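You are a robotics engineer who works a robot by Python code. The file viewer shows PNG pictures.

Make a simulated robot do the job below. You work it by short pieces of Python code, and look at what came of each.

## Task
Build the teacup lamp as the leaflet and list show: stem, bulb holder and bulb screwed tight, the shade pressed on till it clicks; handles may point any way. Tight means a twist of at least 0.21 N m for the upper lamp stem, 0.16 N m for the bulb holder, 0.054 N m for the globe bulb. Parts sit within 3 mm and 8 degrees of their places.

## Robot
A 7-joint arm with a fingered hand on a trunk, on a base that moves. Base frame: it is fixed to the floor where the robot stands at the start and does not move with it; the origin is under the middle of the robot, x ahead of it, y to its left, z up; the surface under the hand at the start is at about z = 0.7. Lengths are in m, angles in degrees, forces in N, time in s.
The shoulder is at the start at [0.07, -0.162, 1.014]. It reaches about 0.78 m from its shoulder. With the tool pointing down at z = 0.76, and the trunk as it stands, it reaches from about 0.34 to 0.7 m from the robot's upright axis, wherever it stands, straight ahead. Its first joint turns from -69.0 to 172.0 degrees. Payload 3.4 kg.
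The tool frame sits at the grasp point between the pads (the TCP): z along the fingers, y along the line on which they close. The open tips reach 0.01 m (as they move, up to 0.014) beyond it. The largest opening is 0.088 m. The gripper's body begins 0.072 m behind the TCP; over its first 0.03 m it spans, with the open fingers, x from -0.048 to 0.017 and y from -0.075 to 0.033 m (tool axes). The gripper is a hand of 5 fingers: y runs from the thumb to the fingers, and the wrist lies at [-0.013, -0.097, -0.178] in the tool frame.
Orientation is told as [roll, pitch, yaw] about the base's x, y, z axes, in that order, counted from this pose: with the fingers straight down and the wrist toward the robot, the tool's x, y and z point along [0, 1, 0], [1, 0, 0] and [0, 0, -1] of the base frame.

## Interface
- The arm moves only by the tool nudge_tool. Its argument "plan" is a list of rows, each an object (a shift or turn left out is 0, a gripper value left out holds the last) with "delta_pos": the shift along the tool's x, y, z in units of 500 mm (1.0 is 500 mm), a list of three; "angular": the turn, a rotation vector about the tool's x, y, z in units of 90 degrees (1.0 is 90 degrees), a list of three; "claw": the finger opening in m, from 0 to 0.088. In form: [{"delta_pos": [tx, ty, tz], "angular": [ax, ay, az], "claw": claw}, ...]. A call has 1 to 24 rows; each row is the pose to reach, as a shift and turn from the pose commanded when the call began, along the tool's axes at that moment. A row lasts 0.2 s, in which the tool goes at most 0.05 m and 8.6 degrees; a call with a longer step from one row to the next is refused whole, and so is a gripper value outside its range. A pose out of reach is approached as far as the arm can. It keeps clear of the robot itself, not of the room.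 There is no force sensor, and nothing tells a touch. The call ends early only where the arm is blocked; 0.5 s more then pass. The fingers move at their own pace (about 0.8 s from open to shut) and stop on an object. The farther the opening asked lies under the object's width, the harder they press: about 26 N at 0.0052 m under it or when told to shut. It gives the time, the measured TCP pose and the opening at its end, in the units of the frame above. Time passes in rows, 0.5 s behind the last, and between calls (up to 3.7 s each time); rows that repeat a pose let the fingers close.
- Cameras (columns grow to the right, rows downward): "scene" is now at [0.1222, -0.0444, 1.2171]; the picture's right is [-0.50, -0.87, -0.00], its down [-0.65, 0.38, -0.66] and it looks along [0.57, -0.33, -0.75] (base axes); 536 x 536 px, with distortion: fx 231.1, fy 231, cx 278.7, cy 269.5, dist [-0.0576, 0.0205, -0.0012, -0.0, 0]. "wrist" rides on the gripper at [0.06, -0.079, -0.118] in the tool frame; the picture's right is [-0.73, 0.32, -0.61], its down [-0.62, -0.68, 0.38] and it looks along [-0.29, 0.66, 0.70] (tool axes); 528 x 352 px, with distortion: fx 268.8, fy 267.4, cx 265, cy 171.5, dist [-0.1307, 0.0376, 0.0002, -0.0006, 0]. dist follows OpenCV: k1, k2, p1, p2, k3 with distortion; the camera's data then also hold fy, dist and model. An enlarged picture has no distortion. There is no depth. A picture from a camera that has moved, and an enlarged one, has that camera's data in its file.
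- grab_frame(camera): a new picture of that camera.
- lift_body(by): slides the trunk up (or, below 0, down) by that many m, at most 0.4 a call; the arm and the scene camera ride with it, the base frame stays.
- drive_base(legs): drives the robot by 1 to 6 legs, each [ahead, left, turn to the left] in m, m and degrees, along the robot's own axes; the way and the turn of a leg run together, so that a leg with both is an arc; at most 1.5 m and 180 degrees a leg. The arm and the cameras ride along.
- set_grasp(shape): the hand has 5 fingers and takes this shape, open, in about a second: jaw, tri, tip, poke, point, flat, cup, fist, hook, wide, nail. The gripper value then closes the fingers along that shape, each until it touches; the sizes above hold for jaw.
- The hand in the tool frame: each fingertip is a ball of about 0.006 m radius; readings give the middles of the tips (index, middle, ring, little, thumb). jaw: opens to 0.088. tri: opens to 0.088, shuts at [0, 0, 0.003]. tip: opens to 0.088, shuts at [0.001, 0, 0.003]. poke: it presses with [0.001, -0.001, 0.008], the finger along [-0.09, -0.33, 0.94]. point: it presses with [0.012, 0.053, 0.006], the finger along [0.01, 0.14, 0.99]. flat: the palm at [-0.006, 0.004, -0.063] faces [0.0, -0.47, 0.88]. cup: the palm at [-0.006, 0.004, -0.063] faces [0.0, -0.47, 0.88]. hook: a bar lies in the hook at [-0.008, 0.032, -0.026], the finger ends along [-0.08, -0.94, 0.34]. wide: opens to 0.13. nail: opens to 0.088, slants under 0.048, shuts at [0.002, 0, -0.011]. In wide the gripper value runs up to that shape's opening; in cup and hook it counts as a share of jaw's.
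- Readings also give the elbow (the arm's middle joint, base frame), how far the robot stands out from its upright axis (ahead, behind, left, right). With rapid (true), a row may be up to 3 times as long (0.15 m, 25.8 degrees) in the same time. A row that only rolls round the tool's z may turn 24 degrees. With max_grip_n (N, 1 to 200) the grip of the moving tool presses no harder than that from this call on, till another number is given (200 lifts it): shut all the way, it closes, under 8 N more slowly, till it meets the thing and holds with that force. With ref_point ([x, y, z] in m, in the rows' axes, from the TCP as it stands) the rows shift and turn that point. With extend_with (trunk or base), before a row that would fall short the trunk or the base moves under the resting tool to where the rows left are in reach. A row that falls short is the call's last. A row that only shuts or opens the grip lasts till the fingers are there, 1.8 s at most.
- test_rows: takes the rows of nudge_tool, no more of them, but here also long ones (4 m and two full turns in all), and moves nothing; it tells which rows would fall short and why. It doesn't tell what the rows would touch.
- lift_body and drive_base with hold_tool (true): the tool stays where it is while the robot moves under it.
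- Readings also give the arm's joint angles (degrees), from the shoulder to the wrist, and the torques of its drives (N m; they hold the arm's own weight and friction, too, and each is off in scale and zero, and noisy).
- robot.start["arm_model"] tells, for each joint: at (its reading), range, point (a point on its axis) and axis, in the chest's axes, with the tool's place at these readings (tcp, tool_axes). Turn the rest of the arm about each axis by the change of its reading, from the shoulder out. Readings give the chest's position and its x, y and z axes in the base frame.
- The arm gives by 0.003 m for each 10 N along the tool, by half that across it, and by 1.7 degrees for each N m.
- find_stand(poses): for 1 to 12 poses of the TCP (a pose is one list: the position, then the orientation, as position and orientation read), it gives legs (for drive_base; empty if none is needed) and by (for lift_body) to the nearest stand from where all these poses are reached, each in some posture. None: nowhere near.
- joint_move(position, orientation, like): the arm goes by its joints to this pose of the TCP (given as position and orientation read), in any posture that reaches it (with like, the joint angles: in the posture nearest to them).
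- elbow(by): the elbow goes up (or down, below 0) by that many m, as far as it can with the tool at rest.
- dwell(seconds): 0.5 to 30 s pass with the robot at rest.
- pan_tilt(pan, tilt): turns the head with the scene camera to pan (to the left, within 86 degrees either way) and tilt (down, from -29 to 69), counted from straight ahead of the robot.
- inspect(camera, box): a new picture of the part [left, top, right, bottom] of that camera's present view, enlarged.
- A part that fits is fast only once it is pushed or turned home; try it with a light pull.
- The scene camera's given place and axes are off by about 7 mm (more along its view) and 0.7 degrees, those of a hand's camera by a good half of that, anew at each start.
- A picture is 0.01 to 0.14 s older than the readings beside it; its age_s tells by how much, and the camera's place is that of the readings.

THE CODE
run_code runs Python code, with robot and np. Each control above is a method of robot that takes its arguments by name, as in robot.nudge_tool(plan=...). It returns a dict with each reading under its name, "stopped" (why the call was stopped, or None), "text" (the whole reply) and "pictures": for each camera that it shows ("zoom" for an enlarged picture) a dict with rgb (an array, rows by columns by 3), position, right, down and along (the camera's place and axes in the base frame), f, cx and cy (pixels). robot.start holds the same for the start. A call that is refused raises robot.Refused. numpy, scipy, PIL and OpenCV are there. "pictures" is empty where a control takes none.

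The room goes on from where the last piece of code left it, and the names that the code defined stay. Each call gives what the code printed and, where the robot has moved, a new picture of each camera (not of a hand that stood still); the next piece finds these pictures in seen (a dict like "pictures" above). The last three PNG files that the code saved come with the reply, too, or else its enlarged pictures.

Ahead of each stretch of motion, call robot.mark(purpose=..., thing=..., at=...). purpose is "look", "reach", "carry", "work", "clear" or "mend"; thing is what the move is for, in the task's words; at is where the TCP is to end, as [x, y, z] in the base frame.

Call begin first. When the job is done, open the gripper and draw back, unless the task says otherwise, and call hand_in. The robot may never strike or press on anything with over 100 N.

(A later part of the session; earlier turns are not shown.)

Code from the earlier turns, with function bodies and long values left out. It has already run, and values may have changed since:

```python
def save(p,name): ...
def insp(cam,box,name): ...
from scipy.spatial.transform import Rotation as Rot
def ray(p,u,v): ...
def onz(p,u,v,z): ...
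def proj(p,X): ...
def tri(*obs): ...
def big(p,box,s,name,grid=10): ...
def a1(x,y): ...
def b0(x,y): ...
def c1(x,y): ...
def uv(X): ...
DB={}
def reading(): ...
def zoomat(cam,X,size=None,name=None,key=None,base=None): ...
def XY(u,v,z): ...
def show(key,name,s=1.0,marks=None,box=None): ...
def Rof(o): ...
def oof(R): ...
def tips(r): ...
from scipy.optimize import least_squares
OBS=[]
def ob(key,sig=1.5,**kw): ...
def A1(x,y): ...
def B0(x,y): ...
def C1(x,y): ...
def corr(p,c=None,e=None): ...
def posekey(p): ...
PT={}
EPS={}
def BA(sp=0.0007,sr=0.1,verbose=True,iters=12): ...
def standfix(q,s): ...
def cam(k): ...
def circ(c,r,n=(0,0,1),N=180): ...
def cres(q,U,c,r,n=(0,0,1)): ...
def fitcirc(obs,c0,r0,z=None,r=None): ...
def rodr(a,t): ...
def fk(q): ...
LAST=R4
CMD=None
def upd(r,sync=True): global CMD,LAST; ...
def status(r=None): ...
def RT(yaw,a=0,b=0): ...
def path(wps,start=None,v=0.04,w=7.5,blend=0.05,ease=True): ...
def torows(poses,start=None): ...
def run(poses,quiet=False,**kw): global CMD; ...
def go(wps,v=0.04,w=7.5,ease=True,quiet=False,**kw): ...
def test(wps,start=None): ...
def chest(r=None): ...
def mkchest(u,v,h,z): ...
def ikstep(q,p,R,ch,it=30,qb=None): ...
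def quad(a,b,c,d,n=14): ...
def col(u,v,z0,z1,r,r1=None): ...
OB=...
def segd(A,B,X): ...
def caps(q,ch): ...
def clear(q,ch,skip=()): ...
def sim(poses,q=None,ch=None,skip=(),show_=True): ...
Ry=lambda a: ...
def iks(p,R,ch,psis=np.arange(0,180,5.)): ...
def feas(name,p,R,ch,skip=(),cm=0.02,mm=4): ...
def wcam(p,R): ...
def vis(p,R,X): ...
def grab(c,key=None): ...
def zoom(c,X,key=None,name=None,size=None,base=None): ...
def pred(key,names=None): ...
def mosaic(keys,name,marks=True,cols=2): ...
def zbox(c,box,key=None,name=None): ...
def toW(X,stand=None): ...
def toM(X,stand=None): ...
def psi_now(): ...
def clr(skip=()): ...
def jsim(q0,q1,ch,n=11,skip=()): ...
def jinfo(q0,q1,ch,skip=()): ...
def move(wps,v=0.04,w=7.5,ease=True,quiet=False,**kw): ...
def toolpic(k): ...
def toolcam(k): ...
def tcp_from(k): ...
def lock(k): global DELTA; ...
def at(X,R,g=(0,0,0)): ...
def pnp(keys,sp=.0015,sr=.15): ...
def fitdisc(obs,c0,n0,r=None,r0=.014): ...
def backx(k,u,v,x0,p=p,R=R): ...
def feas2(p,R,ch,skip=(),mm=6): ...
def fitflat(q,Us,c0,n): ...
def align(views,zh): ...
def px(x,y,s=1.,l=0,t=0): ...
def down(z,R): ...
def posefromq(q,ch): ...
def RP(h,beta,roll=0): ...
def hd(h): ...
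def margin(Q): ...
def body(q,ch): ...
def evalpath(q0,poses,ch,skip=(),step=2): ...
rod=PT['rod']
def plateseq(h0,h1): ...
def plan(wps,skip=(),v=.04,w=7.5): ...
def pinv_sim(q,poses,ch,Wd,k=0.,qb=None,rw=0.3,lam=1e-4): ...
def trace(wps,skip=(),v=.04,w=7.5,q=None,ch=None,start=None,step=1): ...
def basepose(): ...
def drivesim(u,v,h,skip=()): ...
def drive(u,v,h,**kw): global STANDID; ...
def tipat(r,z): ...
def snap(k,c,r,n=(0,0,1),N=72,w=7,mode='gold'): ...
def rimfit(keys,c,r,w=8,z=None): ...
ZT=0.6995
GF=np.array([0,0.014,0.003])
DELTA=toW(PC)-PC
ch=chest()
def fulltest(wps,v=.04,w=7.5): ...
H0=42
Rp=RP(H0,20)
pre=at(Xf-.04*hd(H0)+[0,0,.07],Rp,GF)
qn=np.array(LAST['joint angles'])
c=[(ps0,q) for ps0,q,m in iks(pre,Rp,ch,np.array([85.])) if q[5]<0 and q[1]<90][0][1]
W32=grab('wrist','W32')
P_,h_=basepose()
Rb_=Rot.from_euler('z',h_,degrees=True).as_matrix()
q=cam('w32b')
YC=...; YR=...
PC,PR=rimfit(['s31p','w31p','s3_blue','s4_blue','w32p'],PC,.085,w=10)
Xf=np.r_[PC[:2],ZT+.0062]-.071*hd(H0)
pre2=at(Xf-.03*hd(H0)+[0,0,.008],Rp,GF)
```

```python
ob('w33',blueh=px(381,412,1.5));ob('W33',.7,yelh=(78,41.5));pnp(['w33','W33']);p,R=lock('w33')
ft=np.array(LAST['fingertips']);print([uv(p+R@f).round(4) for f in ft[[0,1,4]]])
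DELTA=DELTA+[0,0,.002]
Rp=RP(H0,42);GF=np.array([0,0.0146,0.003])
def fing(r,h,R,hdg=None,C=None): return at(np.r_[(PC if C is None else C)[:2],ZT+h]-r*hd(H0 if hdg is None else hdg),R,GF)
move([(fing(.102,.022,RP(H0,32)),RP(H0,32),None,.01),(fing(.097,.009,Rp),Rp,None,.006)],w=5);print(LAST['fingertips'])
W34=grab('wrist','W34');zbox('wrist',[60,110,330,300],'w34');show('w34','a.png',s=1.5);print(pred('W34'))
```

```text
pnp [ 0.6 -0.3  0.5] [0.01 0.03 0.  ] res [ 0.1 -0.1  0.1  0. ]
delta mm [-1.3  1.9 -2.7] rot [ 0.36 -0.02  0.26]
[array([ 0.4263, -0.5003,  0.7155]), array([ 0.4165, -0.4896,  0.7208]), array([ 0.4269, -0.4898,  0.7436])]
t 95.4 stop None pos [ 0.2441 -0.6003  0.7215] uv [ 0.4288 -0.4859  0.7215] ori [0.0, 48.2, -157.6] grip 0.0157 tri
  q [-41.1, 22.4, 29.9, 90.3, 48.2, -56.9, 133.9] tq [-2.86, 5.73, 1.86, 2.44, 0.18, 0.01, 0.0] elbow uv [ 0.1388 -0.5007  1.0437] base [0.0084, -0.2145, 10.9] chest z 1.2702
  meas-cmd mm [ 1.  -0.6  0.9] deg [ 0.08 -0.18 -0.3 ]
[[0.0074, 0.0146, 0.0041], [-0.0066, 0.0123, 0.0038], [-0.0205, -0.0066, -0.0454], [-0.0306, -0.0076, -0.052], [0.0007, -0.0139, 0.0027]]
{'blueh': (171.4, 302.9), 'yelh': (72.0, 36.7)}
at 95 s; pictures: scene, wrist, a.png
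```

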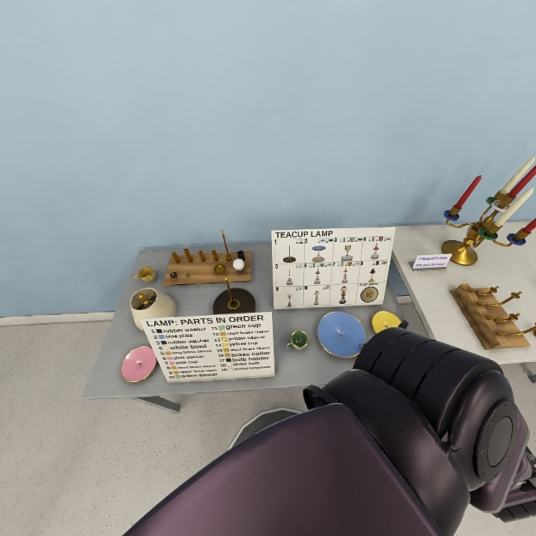

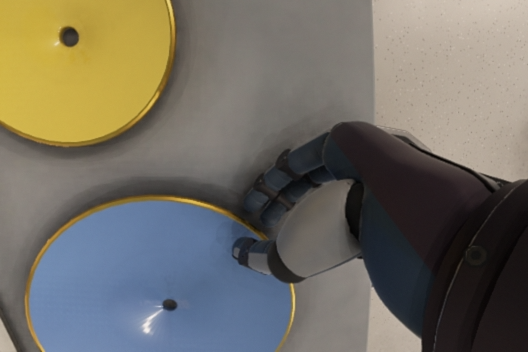

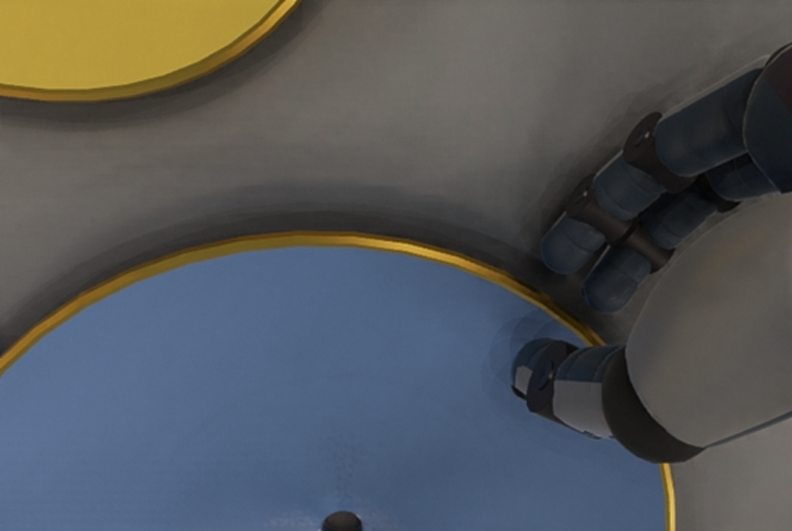

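```python
def pnp(keys,circles=(),sp=.0015,sr=.15):
    pk=posekey(DB[keys[0]]);O=[o for o in OBS if o[0] in keys and o[1] in PT]
    def f(e):
        EPS[pk]=e
        r=[(proj(cam(o[0]),PT[o[1]])-o[2:4])/o[4] for o in O]
        r+=[cres(cam(k),U,c,r_)/(.0002*np.sqrt(max(len(U),6)/6)) for k,U,c,r_ in circles]
        return np.r_[np.concatenate(r),e[:3]/sp,e[3:]/np.radians(sr)]
    s=least_squares(f,np.zeros(6),x_scale=.001,loss='soft_l1',f_scale=2);f(s.x)
    print('pnp',(s.x[:3]*1000).round(1),np.degrees(s.x[3:]).round(2),'res',s.fun[:2*len(O)].round(1),'rms %.2f'%np.sqrt((s.fun[:-6]**2).mean()))
ob('W34',.7,blueh=(170,304.5),yelh=(69,36.5))
U=snap('W34',PC,PR,w=5);pnp(['W34','w34'],[('W34',U,PC,PR)]);p,R=lock('W34')
ft=np.array(LAST['fingertips'])
for f in ft[[0,1,4]]: X=p+R@f;print('r %.4f h %.4f'%(np.linalg.norm((X-PC)[:2]),X[2]-ZT),uv(X))
print(PC[2]-ZT)
```

```text
pnp [ 0.8 -0.6  1.4] [ 0.04 -0.   -0.06] res [-0.8  0.3 -0.2  0.2] rms 0.30
delta mm [-1.7  1.   0. ] rot [-0.07  0.19  0.49]
r 0.0957 h 0.0075 [ 0.4295 -0.496   0.707 ]
r 0.0943 h 0.0094 [ 0.4212 -0.4847  0.7089]
r 0.0774 h 0.0297 [ 0.4385 -0.4791  0.7292]
0.018478631710597604
at 95 s; pictures: none, as the robot has not moved
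```

```python
GF=np.array([0,0.0146,0.004])
wp=[(fing(.093,.0058,Rp),Rp,None,.005),(fing(.0775,.0058,Rp),Rp,None,.006)]
move(wp);print(LAST['fingertips'])
W35=grab('wrist','W35');zbox('wrist',[60,110,330,300],'w35');show('w35','a.png',s=1.5);print(pred('W35'))
```

```text
t 97.1 stop None pos [ 0.26   -0.594   0.7231] uv [ 0.4417 -0.4747  0.7231] ori [0.2, 47.8, -157.5] grip 0.0158 tri
  q [-38.7, 22.8, 28.9, 90.6, 45.9, -58.8, 136.2] tq [-1.04, 4.72, 1.6, 2.7, 0.04, 0.58, 0.0] elbow uv [ 0.1517 -0.4937  1.033 ] base [0.0084, -0.2145, 10.9] chest z 1.2706
  meas-cmd mm [ 0.1 -0.6  4.3] deg [-0.2   0.13 -0.35]
[[0.0074, 0.0146, 0.0041], [-0.0075, 0.0139, 0.0037], [-0.0205, -0.0066, -0.0454], [-0.0306, -0.0076, -0.052], [0.0007, -0.0139, 0.0027]]
{'blueh': (184.6, 290.2), 'yelh': (91.3, 15.1)}
at 97 s; pictures: scene, wrist, a.png
```

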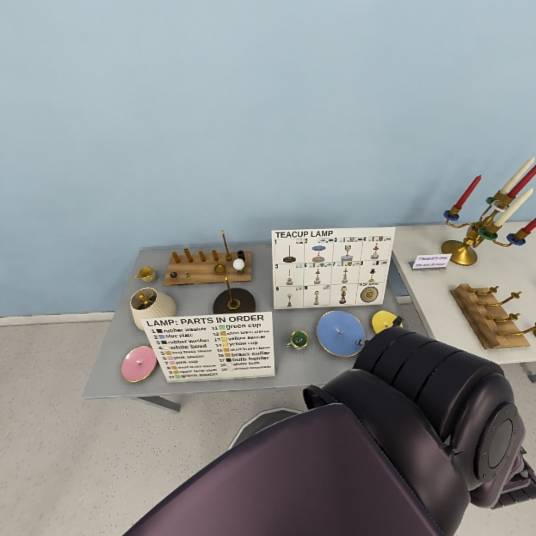

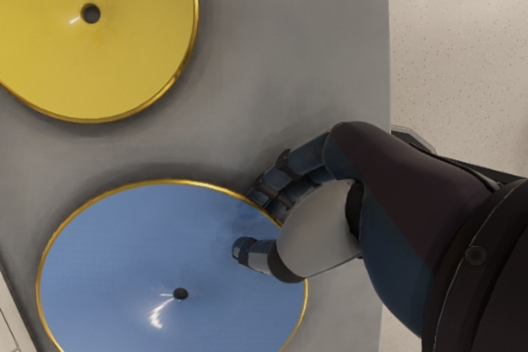

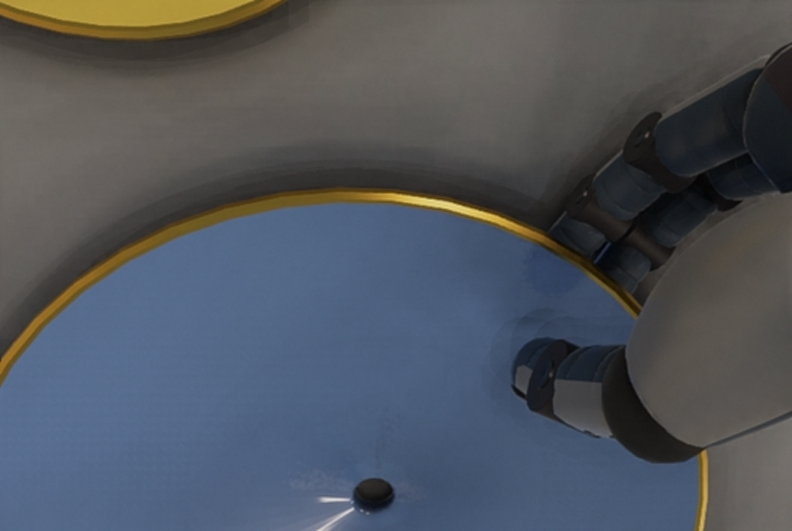

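```python
def platefit(k,c0,n0,r,hole=None,depth=None,w=6,extra=()):
    """pose of a gold-rimmed dish in the tool frame, from a wrist picture (and optional enlarged ones)"""
    c,n=np.array(c0,float),np.array(n0,float)/np.linalg.norm(n0);ts=[toolcam(x) for x in (k,)+tuple(extra)]
    for it in range(4):
        Us=[snap(t,c,r,n,N=120,w=(w if it<2 else 5)*t['f']/269) for t in ts]
        a=np.cross(n,[1,0,0]);a/=np.linalg.norm(a);b=np.cross(n,a)
        def un(x): m=n+x[3]*a+x[4]*b;return x[:3],m/np.linalg.norm(m)
        def f(x):
            c_,n_=un(x);rr=[cres(t,U,c_,r,n_)/.0003 for t,U in zip(ts,Us) if len(U)]
            if hole is not None:
                t=toolcam(hole[0]);rr.append((proj(t,c_-depth*n_)-hole[1:])/(.15*t['f']/269))
            return np.concatenate(rr)
        s=least_squares(f,np.r_[c,0,0],x_scale=np.r_[[.001]*3,.02,.02],loss='soft_l1');c,n=un(s.x)
    print('dish in tool',c,n,[len(U) for U in Us],'rms %.2f'%np.sqrt((s.fun**2).mean()));return c,n
p,R=tcp_from('W35');PD=PC[2]-PT['blueh'][2];print(PD)
c,n=platefit('W35',R.T@(PC-p),R.T@[0,0,1],PR,('w35',)+px(374,493,1.5),PD,extra=('w35',))
print('world',uv(p+R@c),uv(R@n));ft=np.array(LAST['fingertips'])
for f in ft[[0,1,4]]: h=(f-c)@n;print('r %.4f above rim plane %.4f'%(np.linalg.norm(f-c-h*n),h),(p+R@f)[2]-ZT)
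```

```text
0.012998118990387275
dish in tool [-0.0004 -0.049   0.0587] [ 0.0036 -0.7431 -0.6692] [68, 40] rms 0.89
world [ 0.4992 -0.4252  0.7184] [0.0049 0.0038 1.    ]
r 0.0834 above rim plane -0.0107 0.008740762188950035
r 0.0832 above rim plane -0.0100 0.009479935686878771
r 0.0651 above rim plane 0.0114 0.0307224087243807
at 97 s; pictures: none, as the robot has not moved
```

```python
PC=np.r_[(p+R@c)[:2],PC[2]];OBS[:]=[o for o in OBS if not(o[1]=='blueh' and o[0] in('W35','w35'))]
p1=CMD[0]-[0,0,.004];p2=p1+.008*hd(H0)
run([(p1,Rp,None),(p1,Rp,None),((p1+p2)/2,Rp,None),(p2,Rp,None)]);print(LAST['fingertips'])
W36=grab('wrist','W36');zbox('wrist',[60,110,330,310],'w36');show('w36','a.png',s=1.5)
c,n=platefit('W36',c-R.T@(p2-p1-[0,0,.003]),n,PR,extra=('w36',));p,R=tcp_from('W36')
def fingrel(c,n):
    for f in np.array(LAST['fingertips'])[[0,1,4]]: h=(f-c)@n;print('r %.4f above rim plane %.4f'%(np.linalg.norm(f-c-h*n),h))
fingrel(c,n);print('world',uv(p+R@c),uv(R@n))
```

```text
t 98.5 stop None pos [ 0.266  -0.5931  0.7211] uv [ 0.4471 -0.4719  0.7211] ori [0.4, 47.5, -157.3] grip 0.0151 tri
  q [-37.2, 23.0, 28.3, 89.8, 44.9, -59.3, 136.8] tq [-0.54, 4.03, -0.06, 1.44, 0.33, 0.45, -0.03] elbow uv [ 0.1578 -0.4936  1.0337] base [0.0084, -0.2146, 10.9] chest z 1.2704
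  meas-cmd mm [-1.3 -2.8  6.3] deg [-0.44  0.36 -0.3 ]
[[0.0074, 0.0146, 0.0041], [-0.0067, 0.0105, 0.0028], [-0.0205, -0.0066, -0.0454], [-0.0306, -0.0076, -0.052], [0.0007, -0.0139, 0.0027]]
dish in tool [-0.0009 -0.0514  0.0577] [ 0.0094 -0.7378 -0.6749] [65, 42] rms 0.47
r 0.0845 above rim plane -0.0124
r 0.0825 above rim plane -0.0087
r 0.0659 above rim plane 0.0095
world [ 0.5062 -0.4201  0.7201] [ 0.0041 -0.0021  1.    ]
at 98 s; pictures: scene, wrist, a.png
```

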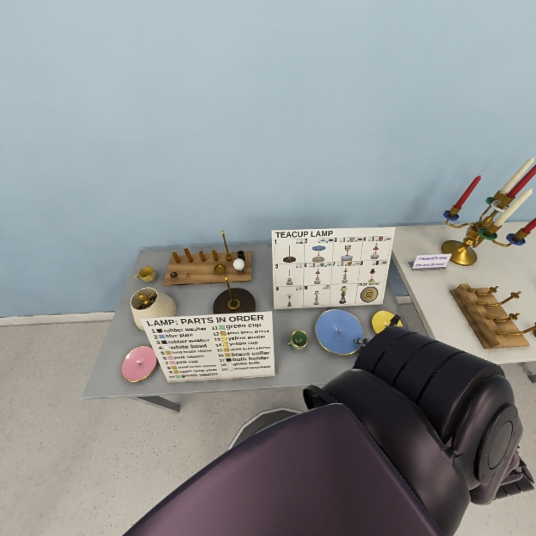

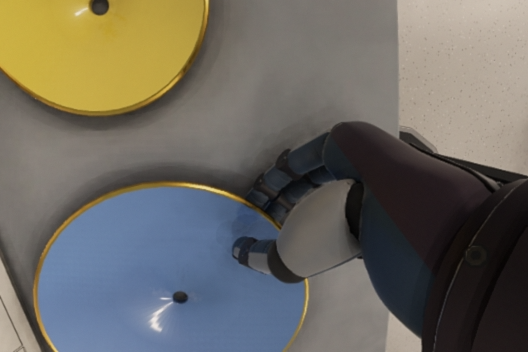

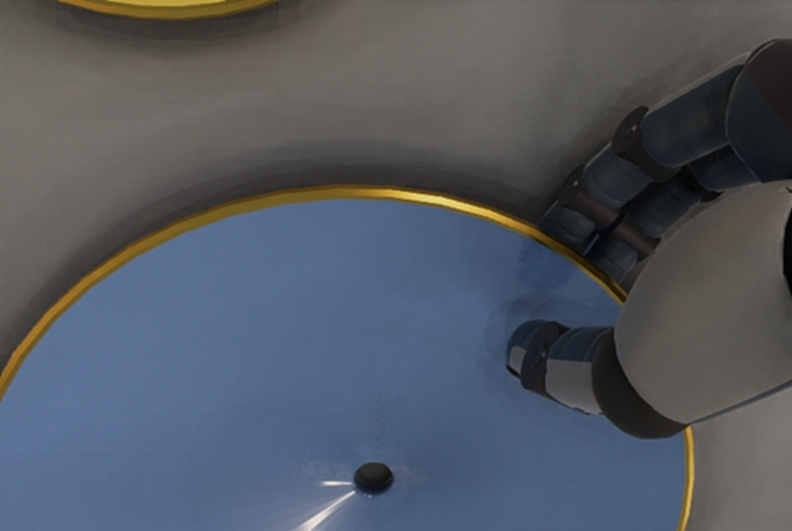

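```python
PC=np.r_[(p+R@c)[:2],PC[2]]
p1=CMD[0]+[0,0,.002]
run([(p1,Rp,None)],quiet=True);run([(p1,Rp,0.0)],max_grip_n=8);print(LAST['fingertips'])
W37=grab('wrist','W37');zbox('wrist',[60,110,330,310],'w37');show('w37','a.png',s=1.5)
c,n=platefit('W37',c,n,PR,extra=('w37',));p,R=tcp_from('W37');fingrel(c,n);print('world',uv(p+R@c),uv(R@n))
```

```text
t 100.7 stop None pos [ 0.2671 -0.5928  0.7188] uv [ 0.448  -0.4712  0.7188] ori [0.5, 48.0, -157.4] grip 0.0058 tri
  q [-37.3, 22.7, 28.4, 90.0, 45.1, -58.8, 136.5] tq [-2.29, 4.99, 2.02, 2.64, 0.28, 0.36, -0.06] elbow uv [ 0.1554 -0.4937  1.0324] base [0.0085, -0.2145, 10.9] chest z 1.2708
  meas-cmd mm [-0.2 -2.5  2. ] deg [-0.31 -0.13 -0.47]
[[0.0071, 0.0091, 0.003], [-0.007, 0.0089, 0.0025], [-0.0209, -0.0059, -0.0496], [-0.03, -0.0063, -0.0559], [-0.0002, -0.0039, 0.0022]]
dish in tool [-0.0008 -0.051   0.0566] [ 0.0083 -0.7513 -0.6599] [68, 45] rms 0.46
r 0.0803 above rim plane -0.0097
r 0.0804 above rim plane -0.0094
r 0.0719 above rim plane 0.0005
world [ 0.5058 -0.4195  0.7207] [0.0111 0.0065 0.9999]
at 101 s; pictures: scene, wrist, a.png
```

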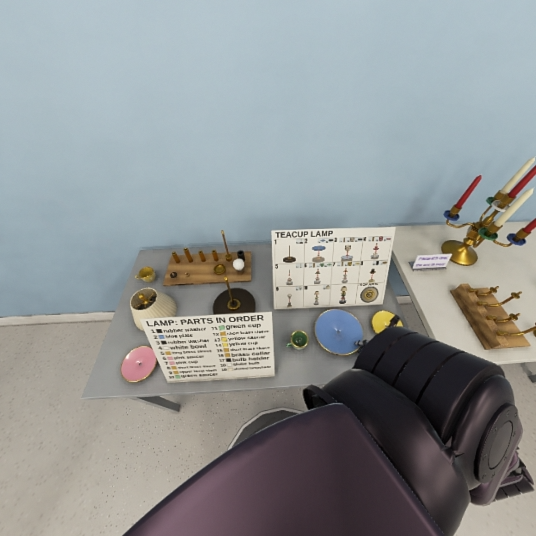

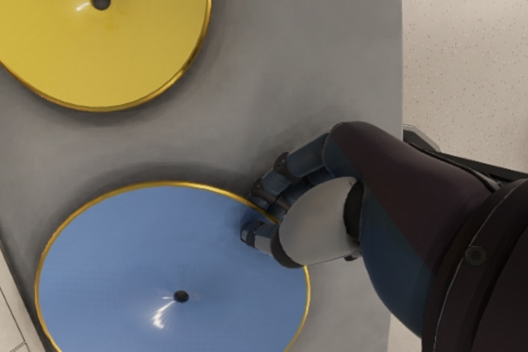

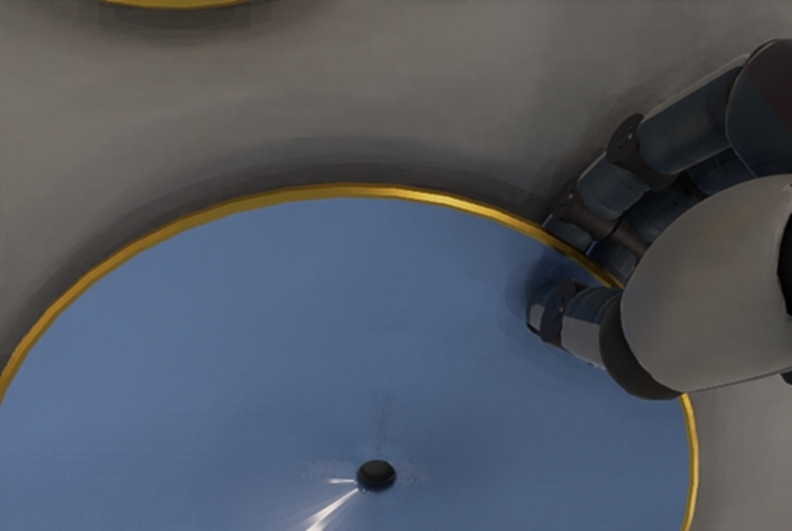

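```python
robot.mark(purpose="carry",thing="blue plate",at=(np.r_[rod[:2],.748]-.075*hd(70)).round(3).tolist())
p1=CMD[0];run([(p1,Rp,0.0)]*2,max_grip_n=200,quiet=True)
move([(p1+[0,0,.016]-.005*hd(H0),RP(H0,22),0.0,.01),(p1+[0,0,.045]-.015*hd(H0),RP(H0,-3),0.0,.012)],w=5);print(LAST['fingertips'])
W38=grab('wrist','W38');zbox('wrist',[60,110,330,310],'w38');show('w38','a.png',s=1.5)
```

```text
t 104.4 stop None pos [ 0.2545 -0.5976  0.7619] uv [ 0.4377 -0.4799  0.7619] ori [175.0, 86.9, 17.4] grip 0.0045 tri
  q [-34.3, 13.3, 47.4, 64.5, 107.9, -61.1, 65.6] tq [-3.55, 6.16, 2.47, 3.42, 1.05, -0.47, -0.08] elbow uv [ 0.1358 -0.4566  1.0146] base [0.0085, -0.2145, 10.9] chest z 1.2703
  meas-cmd mm [ 1.  -1.5  0.1] deg [-0.22 -0.19 -0.31]
[[0.0091, 0.0073, 0.0024], [-0.0104, 0.0069, 0.0003], [-0.0221, -0.0042, -0.0558], [-0.0315, -0.0038, -0.059], [0.001, -0.0044, 0.0015]]
at 104 s; pictures: scene, wrist, a.png
```

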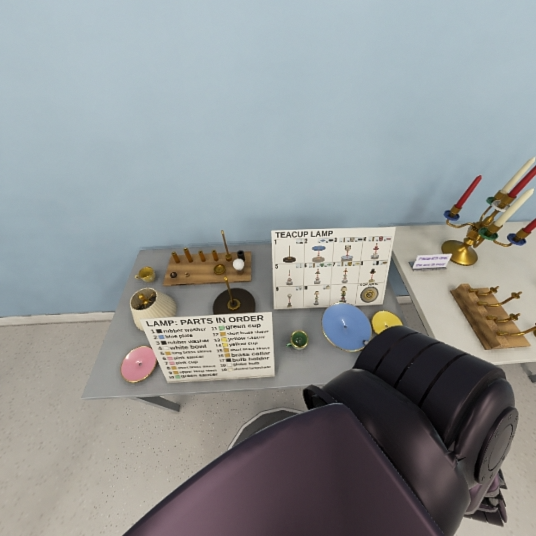

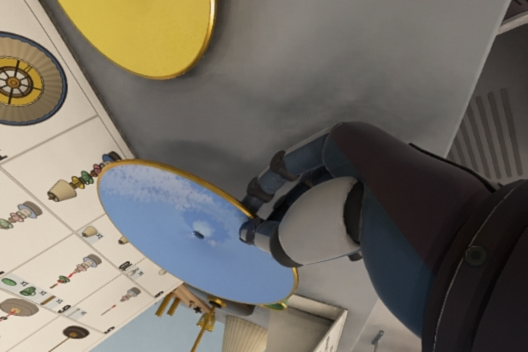

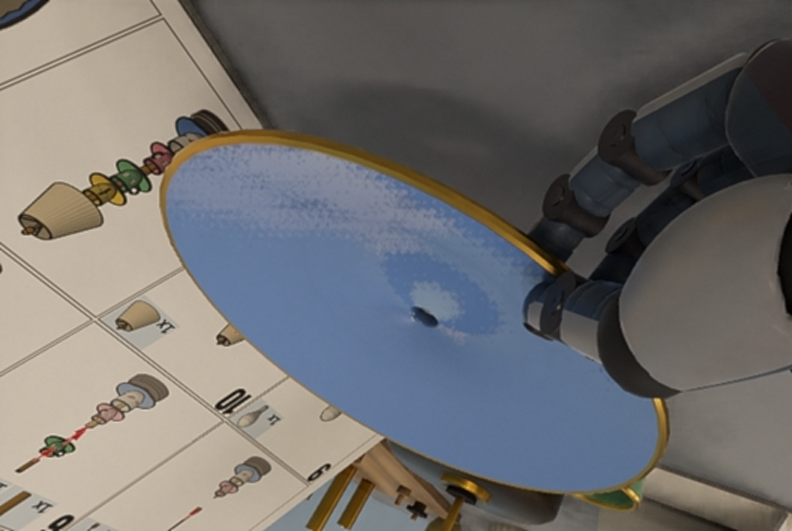

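```python
def fitdisc2(obs,c0,n0):
    n0=np.array(n0,float)/np.linalg.norm(n0);a=np.cross(n0,[1,0.01,0]);a/=np.linalg.norm(a);b=np.cross(n0,a)
    def un(x): m=n0+x[3]*a+x[4]*b;return x[:3],m/np.linalg.norm(m)
    def f(x):
        c,n=un(x);return np.concatenate([cres(cam(q) if isinstance(q,str) else q,U,c+(r[1]*n if isinstance(r,tuple) else 0),r[0] if isinstance(r,tuple) else r,n) for q,U,r in obs])
    s=least_squares(f,np.r_[c0,0,0],x_scale=np.r_[[.001]*3,.02,.02]);return un(s.x)+(np.sqrt((s.fun**2).mean()),)
U=np.array([(164,200),(190,150),(250,135),(340,150),(450,200),(540,257),(665,420),(640,478),(570,494),(470,475),(300,385),(200,285)])/1.5
c,n,e=fitdisc2([(toolcam('w38'),U,PR)],[0,0,.075],[0,-1,0]);print(c,n,e)
c,n=platefit('W38',c,n,PR,('w38',)+px(425,316,1.5),PD,w=3,extra=('w38',));p,R=tcp_from('W38');fingrel(c,n);print('world',uv(p+R@c),uv(R@n))
zoom('scene',p+R@c,'s38');show('s38','a.png',s=1.5,marks=proj(cam('s38'),circ(p+R@c,PR,R@n,24)))
```

```text
[ 0.0068 -0.0046  0.0771] [ 0.0599 -0.9978 -0.0281] 0.00028032479356164997
dish in tool [ 0.0071 -0.0053  0.0774] [ 0.0624 -0.9973 -0.0394] [46, 53] rms 1.89
r 0.0754 above rim plane -0.0095
r 0.0793 above rim plane -0.0102
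r 0.0761 above rim plane 0.0017
world [ 0.5024 -0.4349  0.772 ] [-0.0316 -0.1053  0.9939]
at 104 s; pictures: a.png
```

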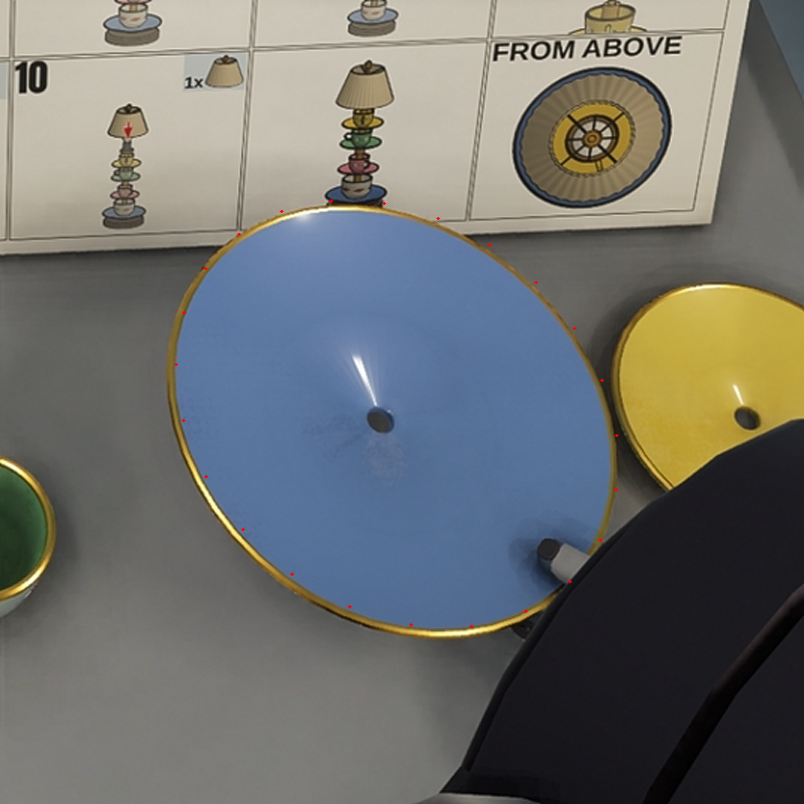

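```python
def orient(n,d,h):
    n=np.array(n,float)/np.linalg.norm(n);d=np.array(d,float);d=d-(d@n)*n;d/=np.linalg.norm(d);z=np.array([0,0,1.]);H=hd(h)
    return np.stack([H,np.cross(z,H),z],1)@np.stack([d,np.cross(n,d),n],1).T
from scipy.spatial import cKDTree
HELD=None
_clear=clear
def clear(q,ch,skip=()):
    out=_clear(q,ch,skip);pp,RR=posefromq(q,ch)
    F=pp+np.array(LAST['fingertips'])@RR.T
    for n,X in OB.items():
        if n in skip: continue
        out[n]=min(out[n],(round(float(np.linalg.norm(X[:,None]-F,axis=2).min()-.007),3),'tips'))
        if HELD is not None: out[n]=min(out[n],(round(float(cKDTree(X).query(pp+HELD@RR.T)[0].min()),3),'held'))
    return out
OB['gcup']=col(.4736,-.2745,.70,.749,.03)
cP,nP=np.array([.007,-.005,.0773]),np.array([.061,-.9975,-.034]);HELD=circ(cP,.087,nP,36);GH=cP-.0165*nP
DELTA=np.array([-.001,.001,0]);rod=PT['rod']
def pl(X,h): R=orient(nP,cP,h);return (at(X,R,GH),R)
wp=[pl(XY(.52,-.42,.85),48),pl(XY(.60,-.30,.918),60),pl(XY(.622,-.17,.925),68),pl(rod+[0,0,.018],70)]
Q=trace(wp+[pl(np.r_[rod[:2],.734],70)],('lamp',),v=.03,step=2);print(fulltest(wp+[pl(np.r_[rod[:2],.734],70)],v=.03))
```

```text
[ 0.445 -0.478  0.79 ] [-38.  15.  47.  73. 106. -61.  72.] [(0.068, 'gcup', 'held'), (0.068, 'leaf', 'held')]
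[ 0.462 -0.476  0.845] [-45.  19.  47.  86. 103. -60.  82.] [(0.082, 'leaf', 'held'), (0.108, 'gcup', 'held')]
[ 0.49  -0.45   0.881] [-46.  24.  46.  95. 100. -60.  92.] [(0.08, 'leaf', 'held'), (0.128, 'list', 'held')]
[ 0.524 -0.409  0.905] [-43.  30.  42. 100.  97. -59. 100.] [(0.067, 'leaf', 'held'), (0.098, 'list', 'held')]
[ 0.556 -0.367  0.928] [-38.  36.  37. 103.  94. -59. 108.] [(0.055, 'leaf', 'held'), (0.075, 'list', 'held')]
[ 0.573 -0.314  0.935] [-31.  39.  29. 105.  89. -57. 115.] [(0.047, 'leaf', 'held'), (0.054, 'list', 'held')]
[ 0.587 -0.257  0.938] [-22.  41.  19. 106.  83. -57. 122.] [(0.041, 'leaf', 'held'), (0.053, 'list', 'held')]
[ 0.595 -0.199  0.936] [-13.  40.   9. 106.  75. -56. 129.] [(0.054, 'leaf', 'held'), (0.058, 'list', 'held')]
[ 0.599 -0.142  0.932] [ -4.  36.   0. 105.  67. -56. 135.] [(0.054, 'list', 'palm2'), (0.086, 'leaf', 'held')]
[ 0.601 -0.121  0.894] [ -1.  31.  -4.  97.  65. -53. 130.] [(0.044, 'list', 'wrist'), (0.09, 'leaf', 'held')]
[ 0.601 -0.121  0.835] [  0.  28.  -6.  84.  70. -47. 117.] [(0.056, 'list', 'wrist'), (0.069, 'leaf', 'palm1')]
[ 0.601 -0.121  0.777] [  4.  23.  -7.  68.  78. -44. 100.] [(0.04, 'leaf', 'palm1'), (0.063, 'gcup', 'wrist')]
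[ 0.601 -0.121  0.748] [  7.  20.  -6.  57.  82. -43.  89.] [(0.026, 'leaf', 'palm1'), (0.042, 'gcup', 'wrist')]
every row is in reach
at 104 s; pictures: scene, wrist
```

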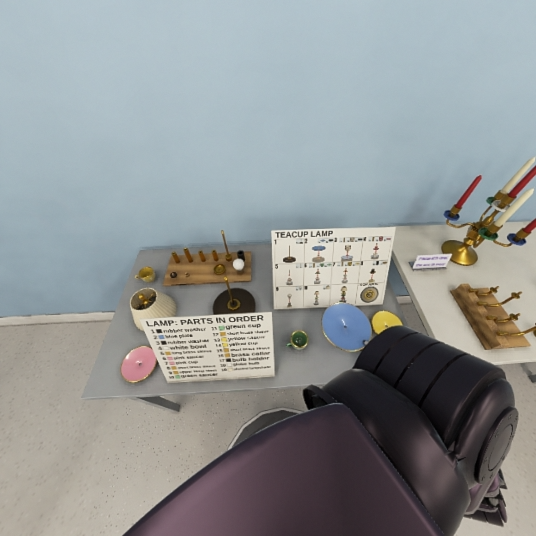

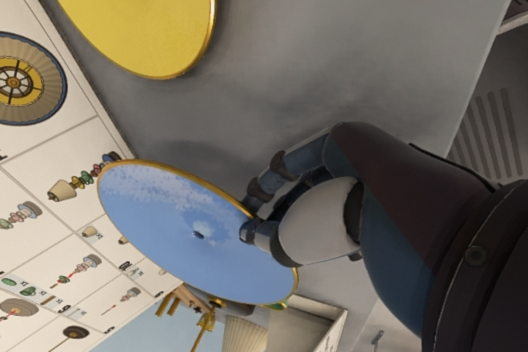

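```python
wp[-1]=pl(rod+[0,0,.018],68);wp[-2]=pl(XY(.622,-.17,.925),66)
move(wp,v=.03,w=6);clr(('lamp',));print(LAST['fingertips'])
W39=grab('wrist','W39');S39=grab('scene','S39');zbox('wrist',[60,60,330,320],'w39');zoom('scene',rod-[0,0,.03],'s39',base=S39,size=100)
show('w39','a.png',s=2,marks=proj(cam('w39'),[rod,rod-[0,0,.05],rod-[0,0,.1],PT['disc']]));show('s39','b.png',s=2,marks=proj(cam('s39'),[rod,rod-[0,0,.05],rod-[0,0,.1],PT['disc']]));print(pred('W39'),pred('s39'))
```

```text
t 109.0 stop None pos [ 0.5284 -0.3116  0.9338] uv [ 0.6017 -0.1194  0.9338] ori [66.0, 85.6, -60.3] grip 0.0015 tri
  q [-1.5, 33.2, -2.6, 106.0, 60.4, -56.0, 140.2] tq [6.25, 5.38, 3.27, 4.83, 0.58, 0.86, 0.08] elbow uv [ 0.3223 -0.4386  1.0108] base [0.0085, -0.2145, 10.9] chest z 1.2699
  meas-cmd mm [ 3.1 -0.6  2.4] deg [-0.18 -0.51  0.02]
  psi 44.0 {'list': (0.048, 'palm2')}
[[0.0041, -0.0074, -0.0045], [-0.0025, 0.014, 0.0041], [-0.0221, -0.0042, -0.0558], [-0.0315, -0.0038, -0.059], [-0.0093, 0.0089, -0.0045]]
{'bulb': (157.2, 52.5), 'colh': (163.6, 87.6), 'disc': (277.9, 119.7), 'hold': (115.5, 21.8), 'listBL': (349.9, 254.3), 'listBR': (525.6, 138.9), 'peg1': (156.0, 172.0), 'peg2': (158.6, 154.5), 'pinkh': (298.9, 258.2), 'rBL': (115.0, 150.3), 'rFR': (220.4, 24.6), 'rod': (214.5, 215.6), 'sl1': (110.4, 162.1), 'sl2': (100.7, 149.6), 'sl3': (107.8, 120.2), 'sl4': (106.7, 93.6), 'stem': (28.4, 97.3), 'tabBL': (103.2, 173.6), 'tabFL': (301.0, 289.0), 'rFL': (175.9, 186.1)} {'bulb': (333.1, 170.8), 'colh': (233.9, 201.3), 'disc': (306.2, 382.4), 'hold': (343.1, 109.2), 'listTR': (510.8, 426.0), 'peg2': (51.6, 217.4), 'rBR': (400.8, 104.3), 'rFR': (398.5, 256.5), 'rod': (263.1, 239.8), 'sl2': (48.2, 90.9), 'sl3': (128.6, 104.9), 'sl4': (200.0, 101.4), 'footBL': (513.9, 200.0)}
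at 109 s; pictures: scene, wrist, a.png, b.png
```

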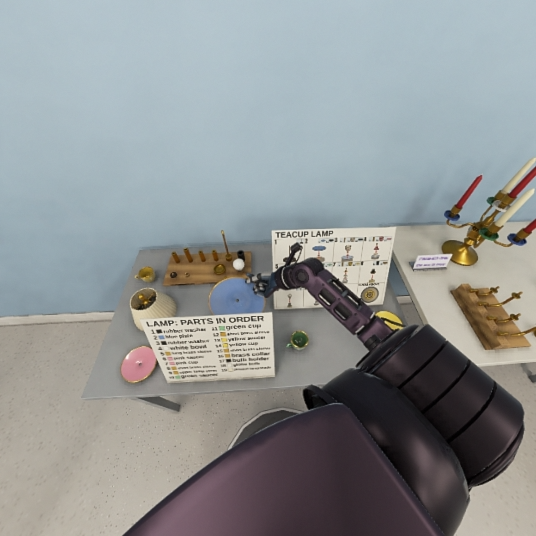

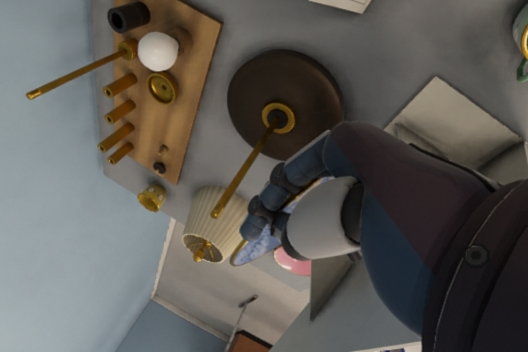

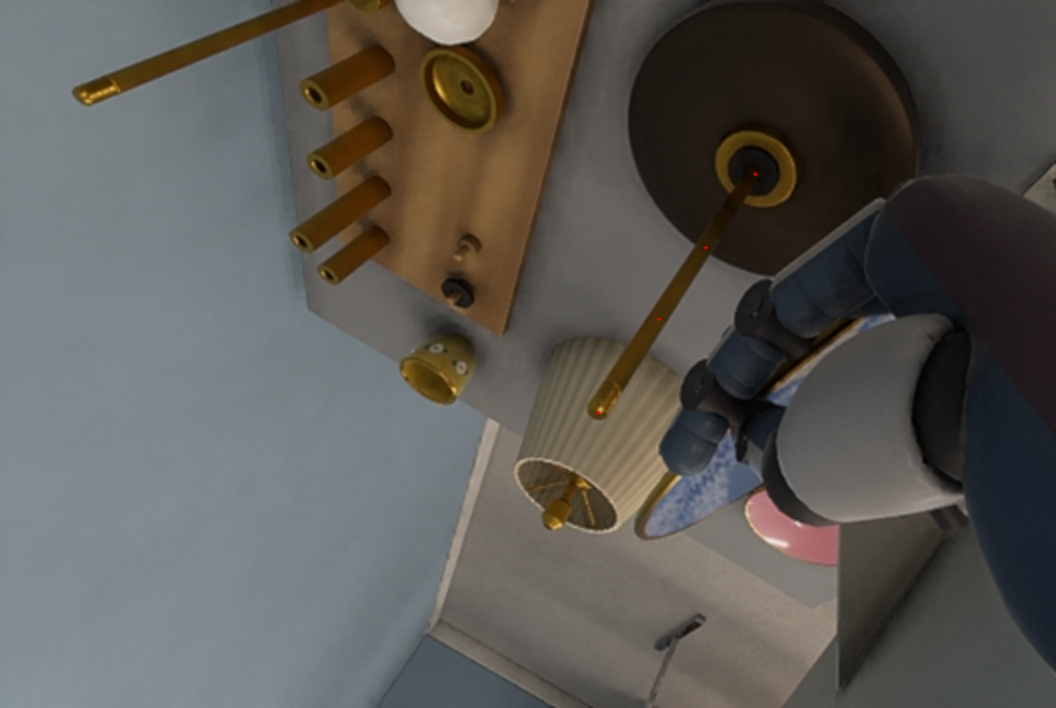

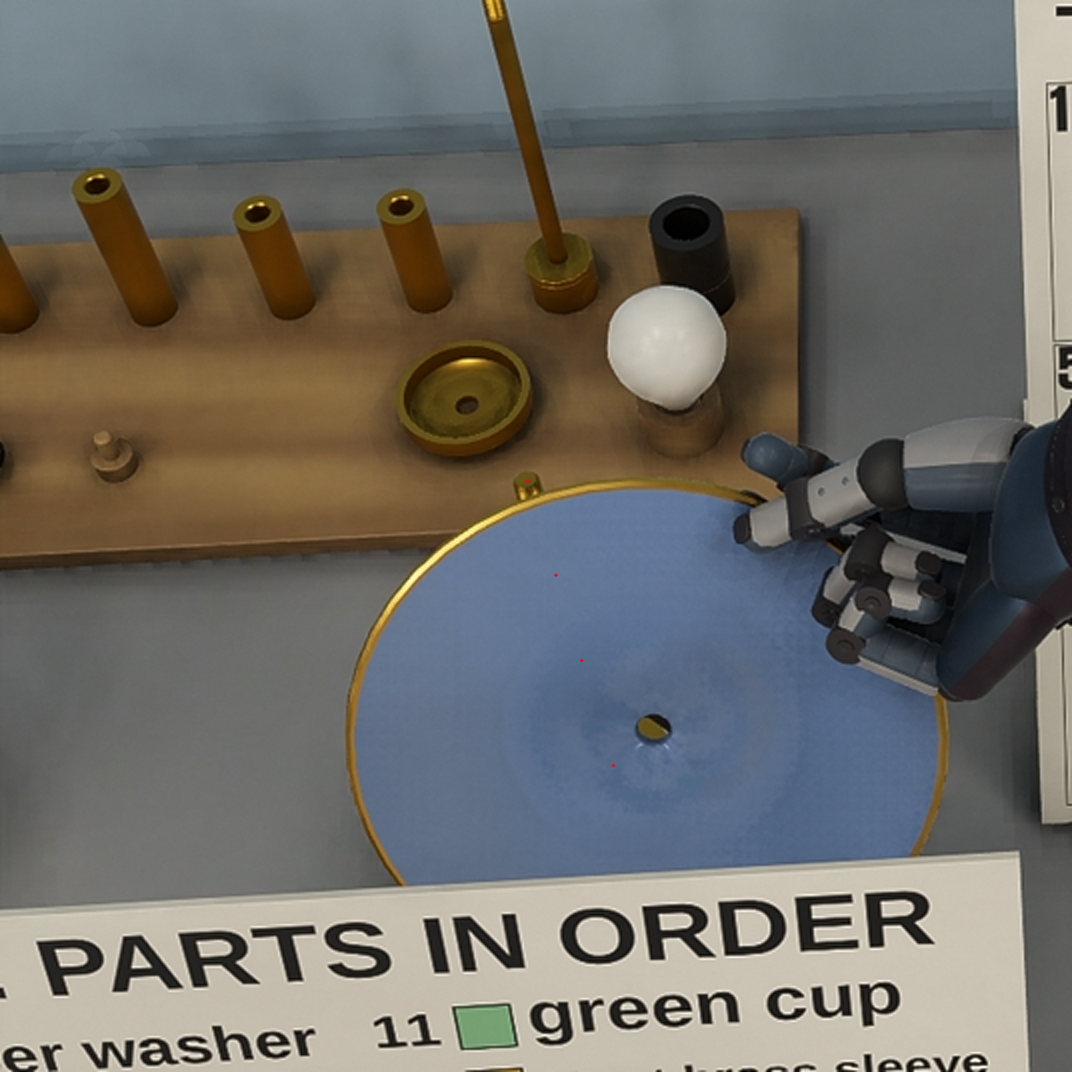

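```python
ob('s39',rod=px(527,481,2),sl2=px(97,182,2),sl3=px(257,210,2),sl4=px(401,204,2),colh=px(467,404,2),hold=px(686,219,2),listTR=px(1018,852,2));pnp(['s39'])
ob('w39',rod=px(599,410,2),disc=px(757,174,2),stem=px(77,96,2),sl1=px(328,274,2),sl2=px(301,240,2),sl3=px(320,165,2),sl4=px(313,96,2),colh=px(467,87,2));pnp(['w39'])
Us=[px(x,y,2) for x,y in ((351,730),(372,640),(430,563),(520,506),(640,483),(745,497),(944,740),(922,850),(398,878),(364,810))]
Uw=[px(x,y,2) for x,y in ((640,528),(668,478),(790,378),(860,322),(655,538))]
c,n,e=fitdisc2([('s39',Us,PR),('w39',Uw,PR)],XY(.55,-.1,.88),XY(-.5,0,.8));print(uv(c),uv(n),e,np.degrees(np.arccos(n[2])))
print(proj(cam('s39'),c-PD*n)*2)
C=np.vstack([circ(c,.087,n,72),circ(c-.0165*n,.04,n,36)])
for k in ('list','lamp','leaf'): print(k,cKDTree(OB[k]).query(C)[0].min())
L0=XY(.373,0,.70);Ln=XY(.24,0,-.105);Ln/=np.linalg.norm(Ln);i=np.argmin((C-L0)@Ln);print('list plane',((C-L0)@Ln).min(),uv(C[i]),'lowest',uv(C[np.argmin(C[:,2])]))
p,R=tcp_from('w39');print('in tool',R.T@(c-p),R.T@n);fingrel(R.T@(c-p),R.T@n)
zbox('wrist',[225,160,345,285],'w39b');show('w39b','a.png',s=2);show('s39','b.png',s=5,box=(350,195,520,360))
```

```text
pnp [ 0.5  0.  -0.4] [ 0.01 -0.01 -0.03] res [-0.5 -0.2 -0.1  0.1  0.1  0.1 -0.3 -0.1  0.2 -0.2  0.   0.1  0.7  0.2] rms 0.28
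pnp [-0.3  0.5  0.7] [-0.08 -0.04 -0.09] res [-0.1 -0.  -0.2 -0.8  1.4 -0.  -0.4  0.6 -0.5  1.  -0.7  0.6 -0.2 -0.
 -0.1 -0.5] rms 0.58
[ 0.5565 -0.0835  0.8623] [-0.8506 -0.0243  0.5252] 0.0005642777831064942 58.31835503896805
[655.1094 731.0062]
list 0.08924910652670641
lamp 0.03835655351938811
leaf 0.1297680136001104
list plane 0.09068004445005608 [ 0.5112 -0.0682  0.7896] lowest [ 0.5108 -0.0833  0.7882]
in tool [-0.0582  0.0655  0.0209] [-0.7675 -0.5716 -0.2902]
r 0.0992 above rim plane 0.0012
r 0.0772 above rim plane -0.0084
r 0.0789 above rim plane 0.0022
at 109 s; pictures: a.png, b.png
```

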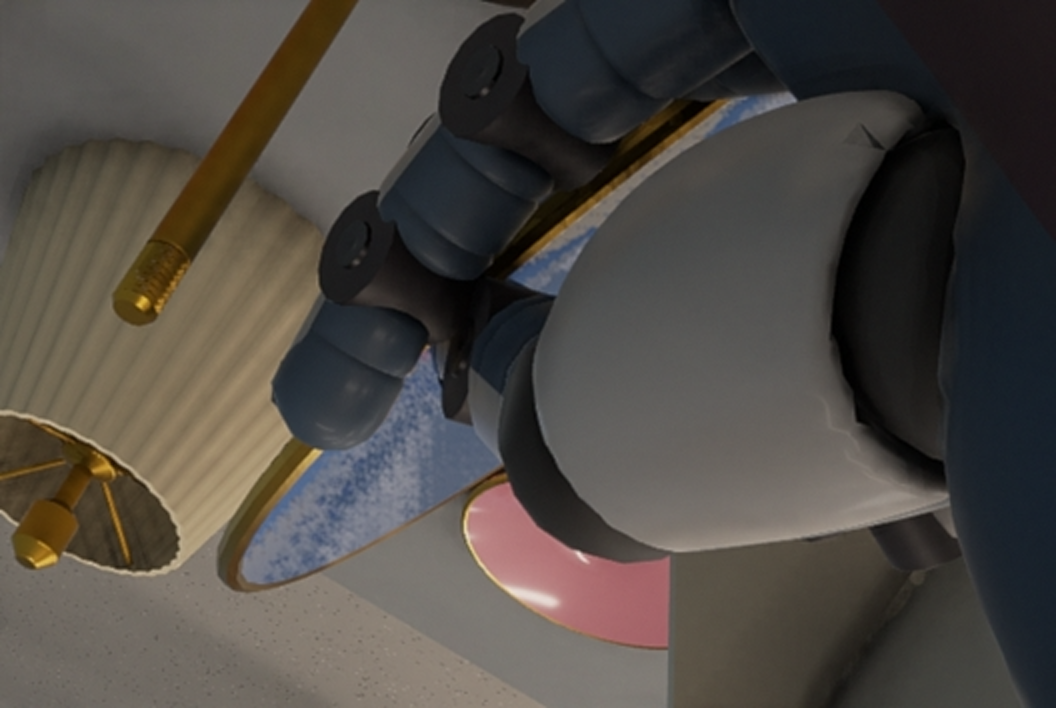

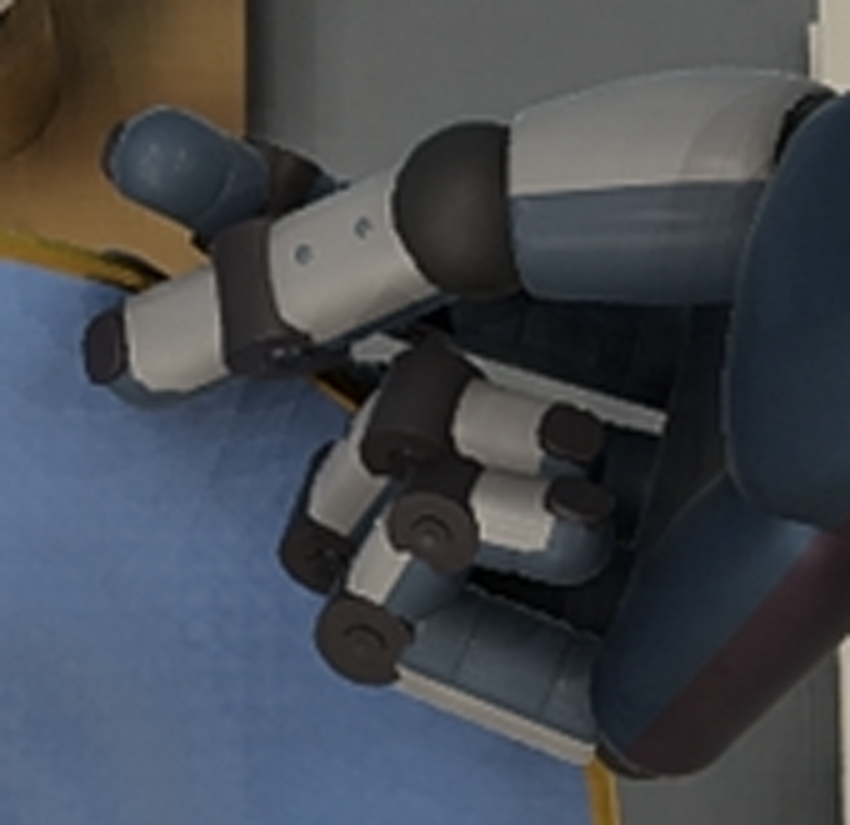

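```python
D=[([18.2,112.1,-6.2,116.7,98.9,-57.8,26.6],[3.77,10.37,4.45,-1.78,-0.13,0.44,-0.04]),([17.9,112.3,-5.9,116.5,99.2,-57.9,26.4],[4.13,9.85,4.18,-1.64,-0.21,0.55,0.04]),
([-17.7,129.8,4.1,93.3,87.5,-61.3,58.6],[7.66,10.47,3.54,-2.55,-0.46,0.05,0.02]),([-66.8,146.6,28.1,87.8,62.4,-28.6,88.8],[13.17,1.71,3.33,-1.86,-0.22,-0.05,0.02]),
([25.1,78.7,-16.6,126.3,60.9,-76.6,44.8],[5.84,8.97,4.53,0.21,-0.29,0.32,-0.01]),([54.5,42.8,-63.2,81.3,37.4,-61.2,50.1],[11.12,4.37,4.4,2.12,-0.38,0.37,0.02]),
([80.9,44.4,-107.6,81.4,48.1,-45.7,70.8],[12.68,0.77,4.28,-0.21,-0.23,0.16,-0.07]),([68.6,37.3,-108.1,65.7,40.0,-34.5,76.2],[11.83,2.58,3.71,0.01,-0.31,0.06,0.03]),
([70.3,32.6,-131.4,50.6,73.0,3.3,72.4],[11.88,2.55,2.68,-1.37,-0.02,0.32,-0.02]),([69.2,39.7,-116.4,59.3,66.5,-6.2,66.8],[11.97,2.42,3.1,-0.79,0.01,0.45,-0.01]),
([87.1,92.3,-105.2,104.7,117.7,-52.1,-10.4],[3.95,0.26,4.32,-0.05,0.34,0.2,-0.02]),([69.7,47.4,-114.1,87.0,46.1,-49.9,96.2],[10.82,2.78,3.67,0.7,-0.33,-0.11,0.01]),
([51.0,34.9,-111.1,65.1,13.0,-42.8,117.6],[9.34,2.93,2.7,-0.07,-0.29,-0.2,-0.04]),([86.2,89.3,-127.6,117.5,33.9,-22.5,48.3],[3.76,0.44,3.55,0.95,-0.15,0.36,0.03]),
([1.7,50.3,-29.3,60.3,121.1,-37.9,-60.3],[3.91,10.4,3.15,1.6,0.48,-0.22,-0.06]),([-52.4,83.8,11.5,93.7,143.8,-26.0,-53.5],[3.35,7.45,4.15,0.18,0.21,-0.09,-0.06]),
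([-66.7,79.7,27.5,96.2,131.8,-29.6,-61.2],[1.93,4.8,4.11,0.84,0.23,0.12,0.04]),([-51.4,17.3,41.9,92.4,82.8,-50.5,104.2],[-5.79,5.29,3.19,2.66,0.33,0.13,-0.08]),
([-41.1,22.4,29.9,90.3,48.2,-56.9,133.9],[-2.86,5.73,1.86,2.44,0.18,0.01,0.0]),([-3.7,54.7,-24.5,63.5,116.2,-44.4,-77.8],[3.92,10.49,2.76,1.11,0.33,-0.14,-0.04])]
def gcol(q,link,g):
    pp,RR,ps,ax=fk(np.array(q,float));X={'up':ps[1]*.4+ps[3]*.6,'el':ps[3],'fo':(ps[3]+ps[5])/2,'wr':ps[5]}.get(link);n={'up':3,'el':3,'fo':4,'wr':5}.get(link,7)
    if X is None: X=pp+RR@np.array(g)
    t=np.array([np.cross(X-ps[i],[0,0,9.81])@ax[i] for i in range(7)]);t[n:]=0;return t
def Ymat(q): return np.stack([gcol(q,'up',0),gcol(q,'fo',0),gcol(q,'wr',0),gcol(q,'h',[-.013,-.04,-.1])],1)
Y=np.array([Ymat(q) for q,t in D]);Tq=np.array([t for q,t in D]);sg=np.array([.5,.5,.4,.35,.08,.08,.04])
def f(x): return np.r_[((Y@x[:4]*(1+x[4:11])+x[11:18]-Tq)/sg).ravel(),x[4:11]/.08,x[11:18]/(sg*1.5)]
s=least_squares(f,np.r_[1,1,.3,.5,np.zeros(14)]);GX=s.x;print(GX.round(2),(s.fun[:-14].reshape(-1,7)*sg).std(0).round(2))
def resid(q,t): return np.array(t)-(Ymat(q)@GX[:4]*(1+GX[4:11])+GX[11:18])
for q,t,g in (([-34.3,13.3,47.4,64.5,107.9,-61.1,65.6],[-3.55,6.16,2.47,3.42,1.05,-0.47,-0.08],[.007,0,.077]),([-1.5,33.2,-2.6,106.0,60.4,-56.0,140.2],[6.25,5.38,3.27,4.83,0.58,0.86,0.08],[-.055,.07,.023])):
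    a=gcol(q,'h',g);r_=resid(q,t);print(r_.round(2),a.round(2),'mass %.3f +- %.3f'%((a/sg)@(r_/sg)/((a/sg)@(a/sg)),1/np.linalg.norm(a/sg)))
```

```text
[-7.58 13.83 -6.3   0.92 -0.02  0.07 -0.03 -0.03 -0.02  0.03 -0.   -0.08
  0.12 -0.21  0.02  0.01 -0.04 -0.01] [0.4  0.42 0.27 0.21 0.05 0.06 0.04]
[ 0.43  0.46  0.25  0.89  0.47 -0.13 -0.07] [ 1.75  2.04  1.76  2.94  2.   -0.93 -0.15] mass 0.226 +- 0.033
[ 1.19 -0.65  0.57  1.18  0.25  0.32  0.09] [ 3.96 -0.19  2.17  3.24  1.23  1.42  0.31] mass 0.245 +- 0.036
at 109 s; pictures: none, as the robot has not moved
```

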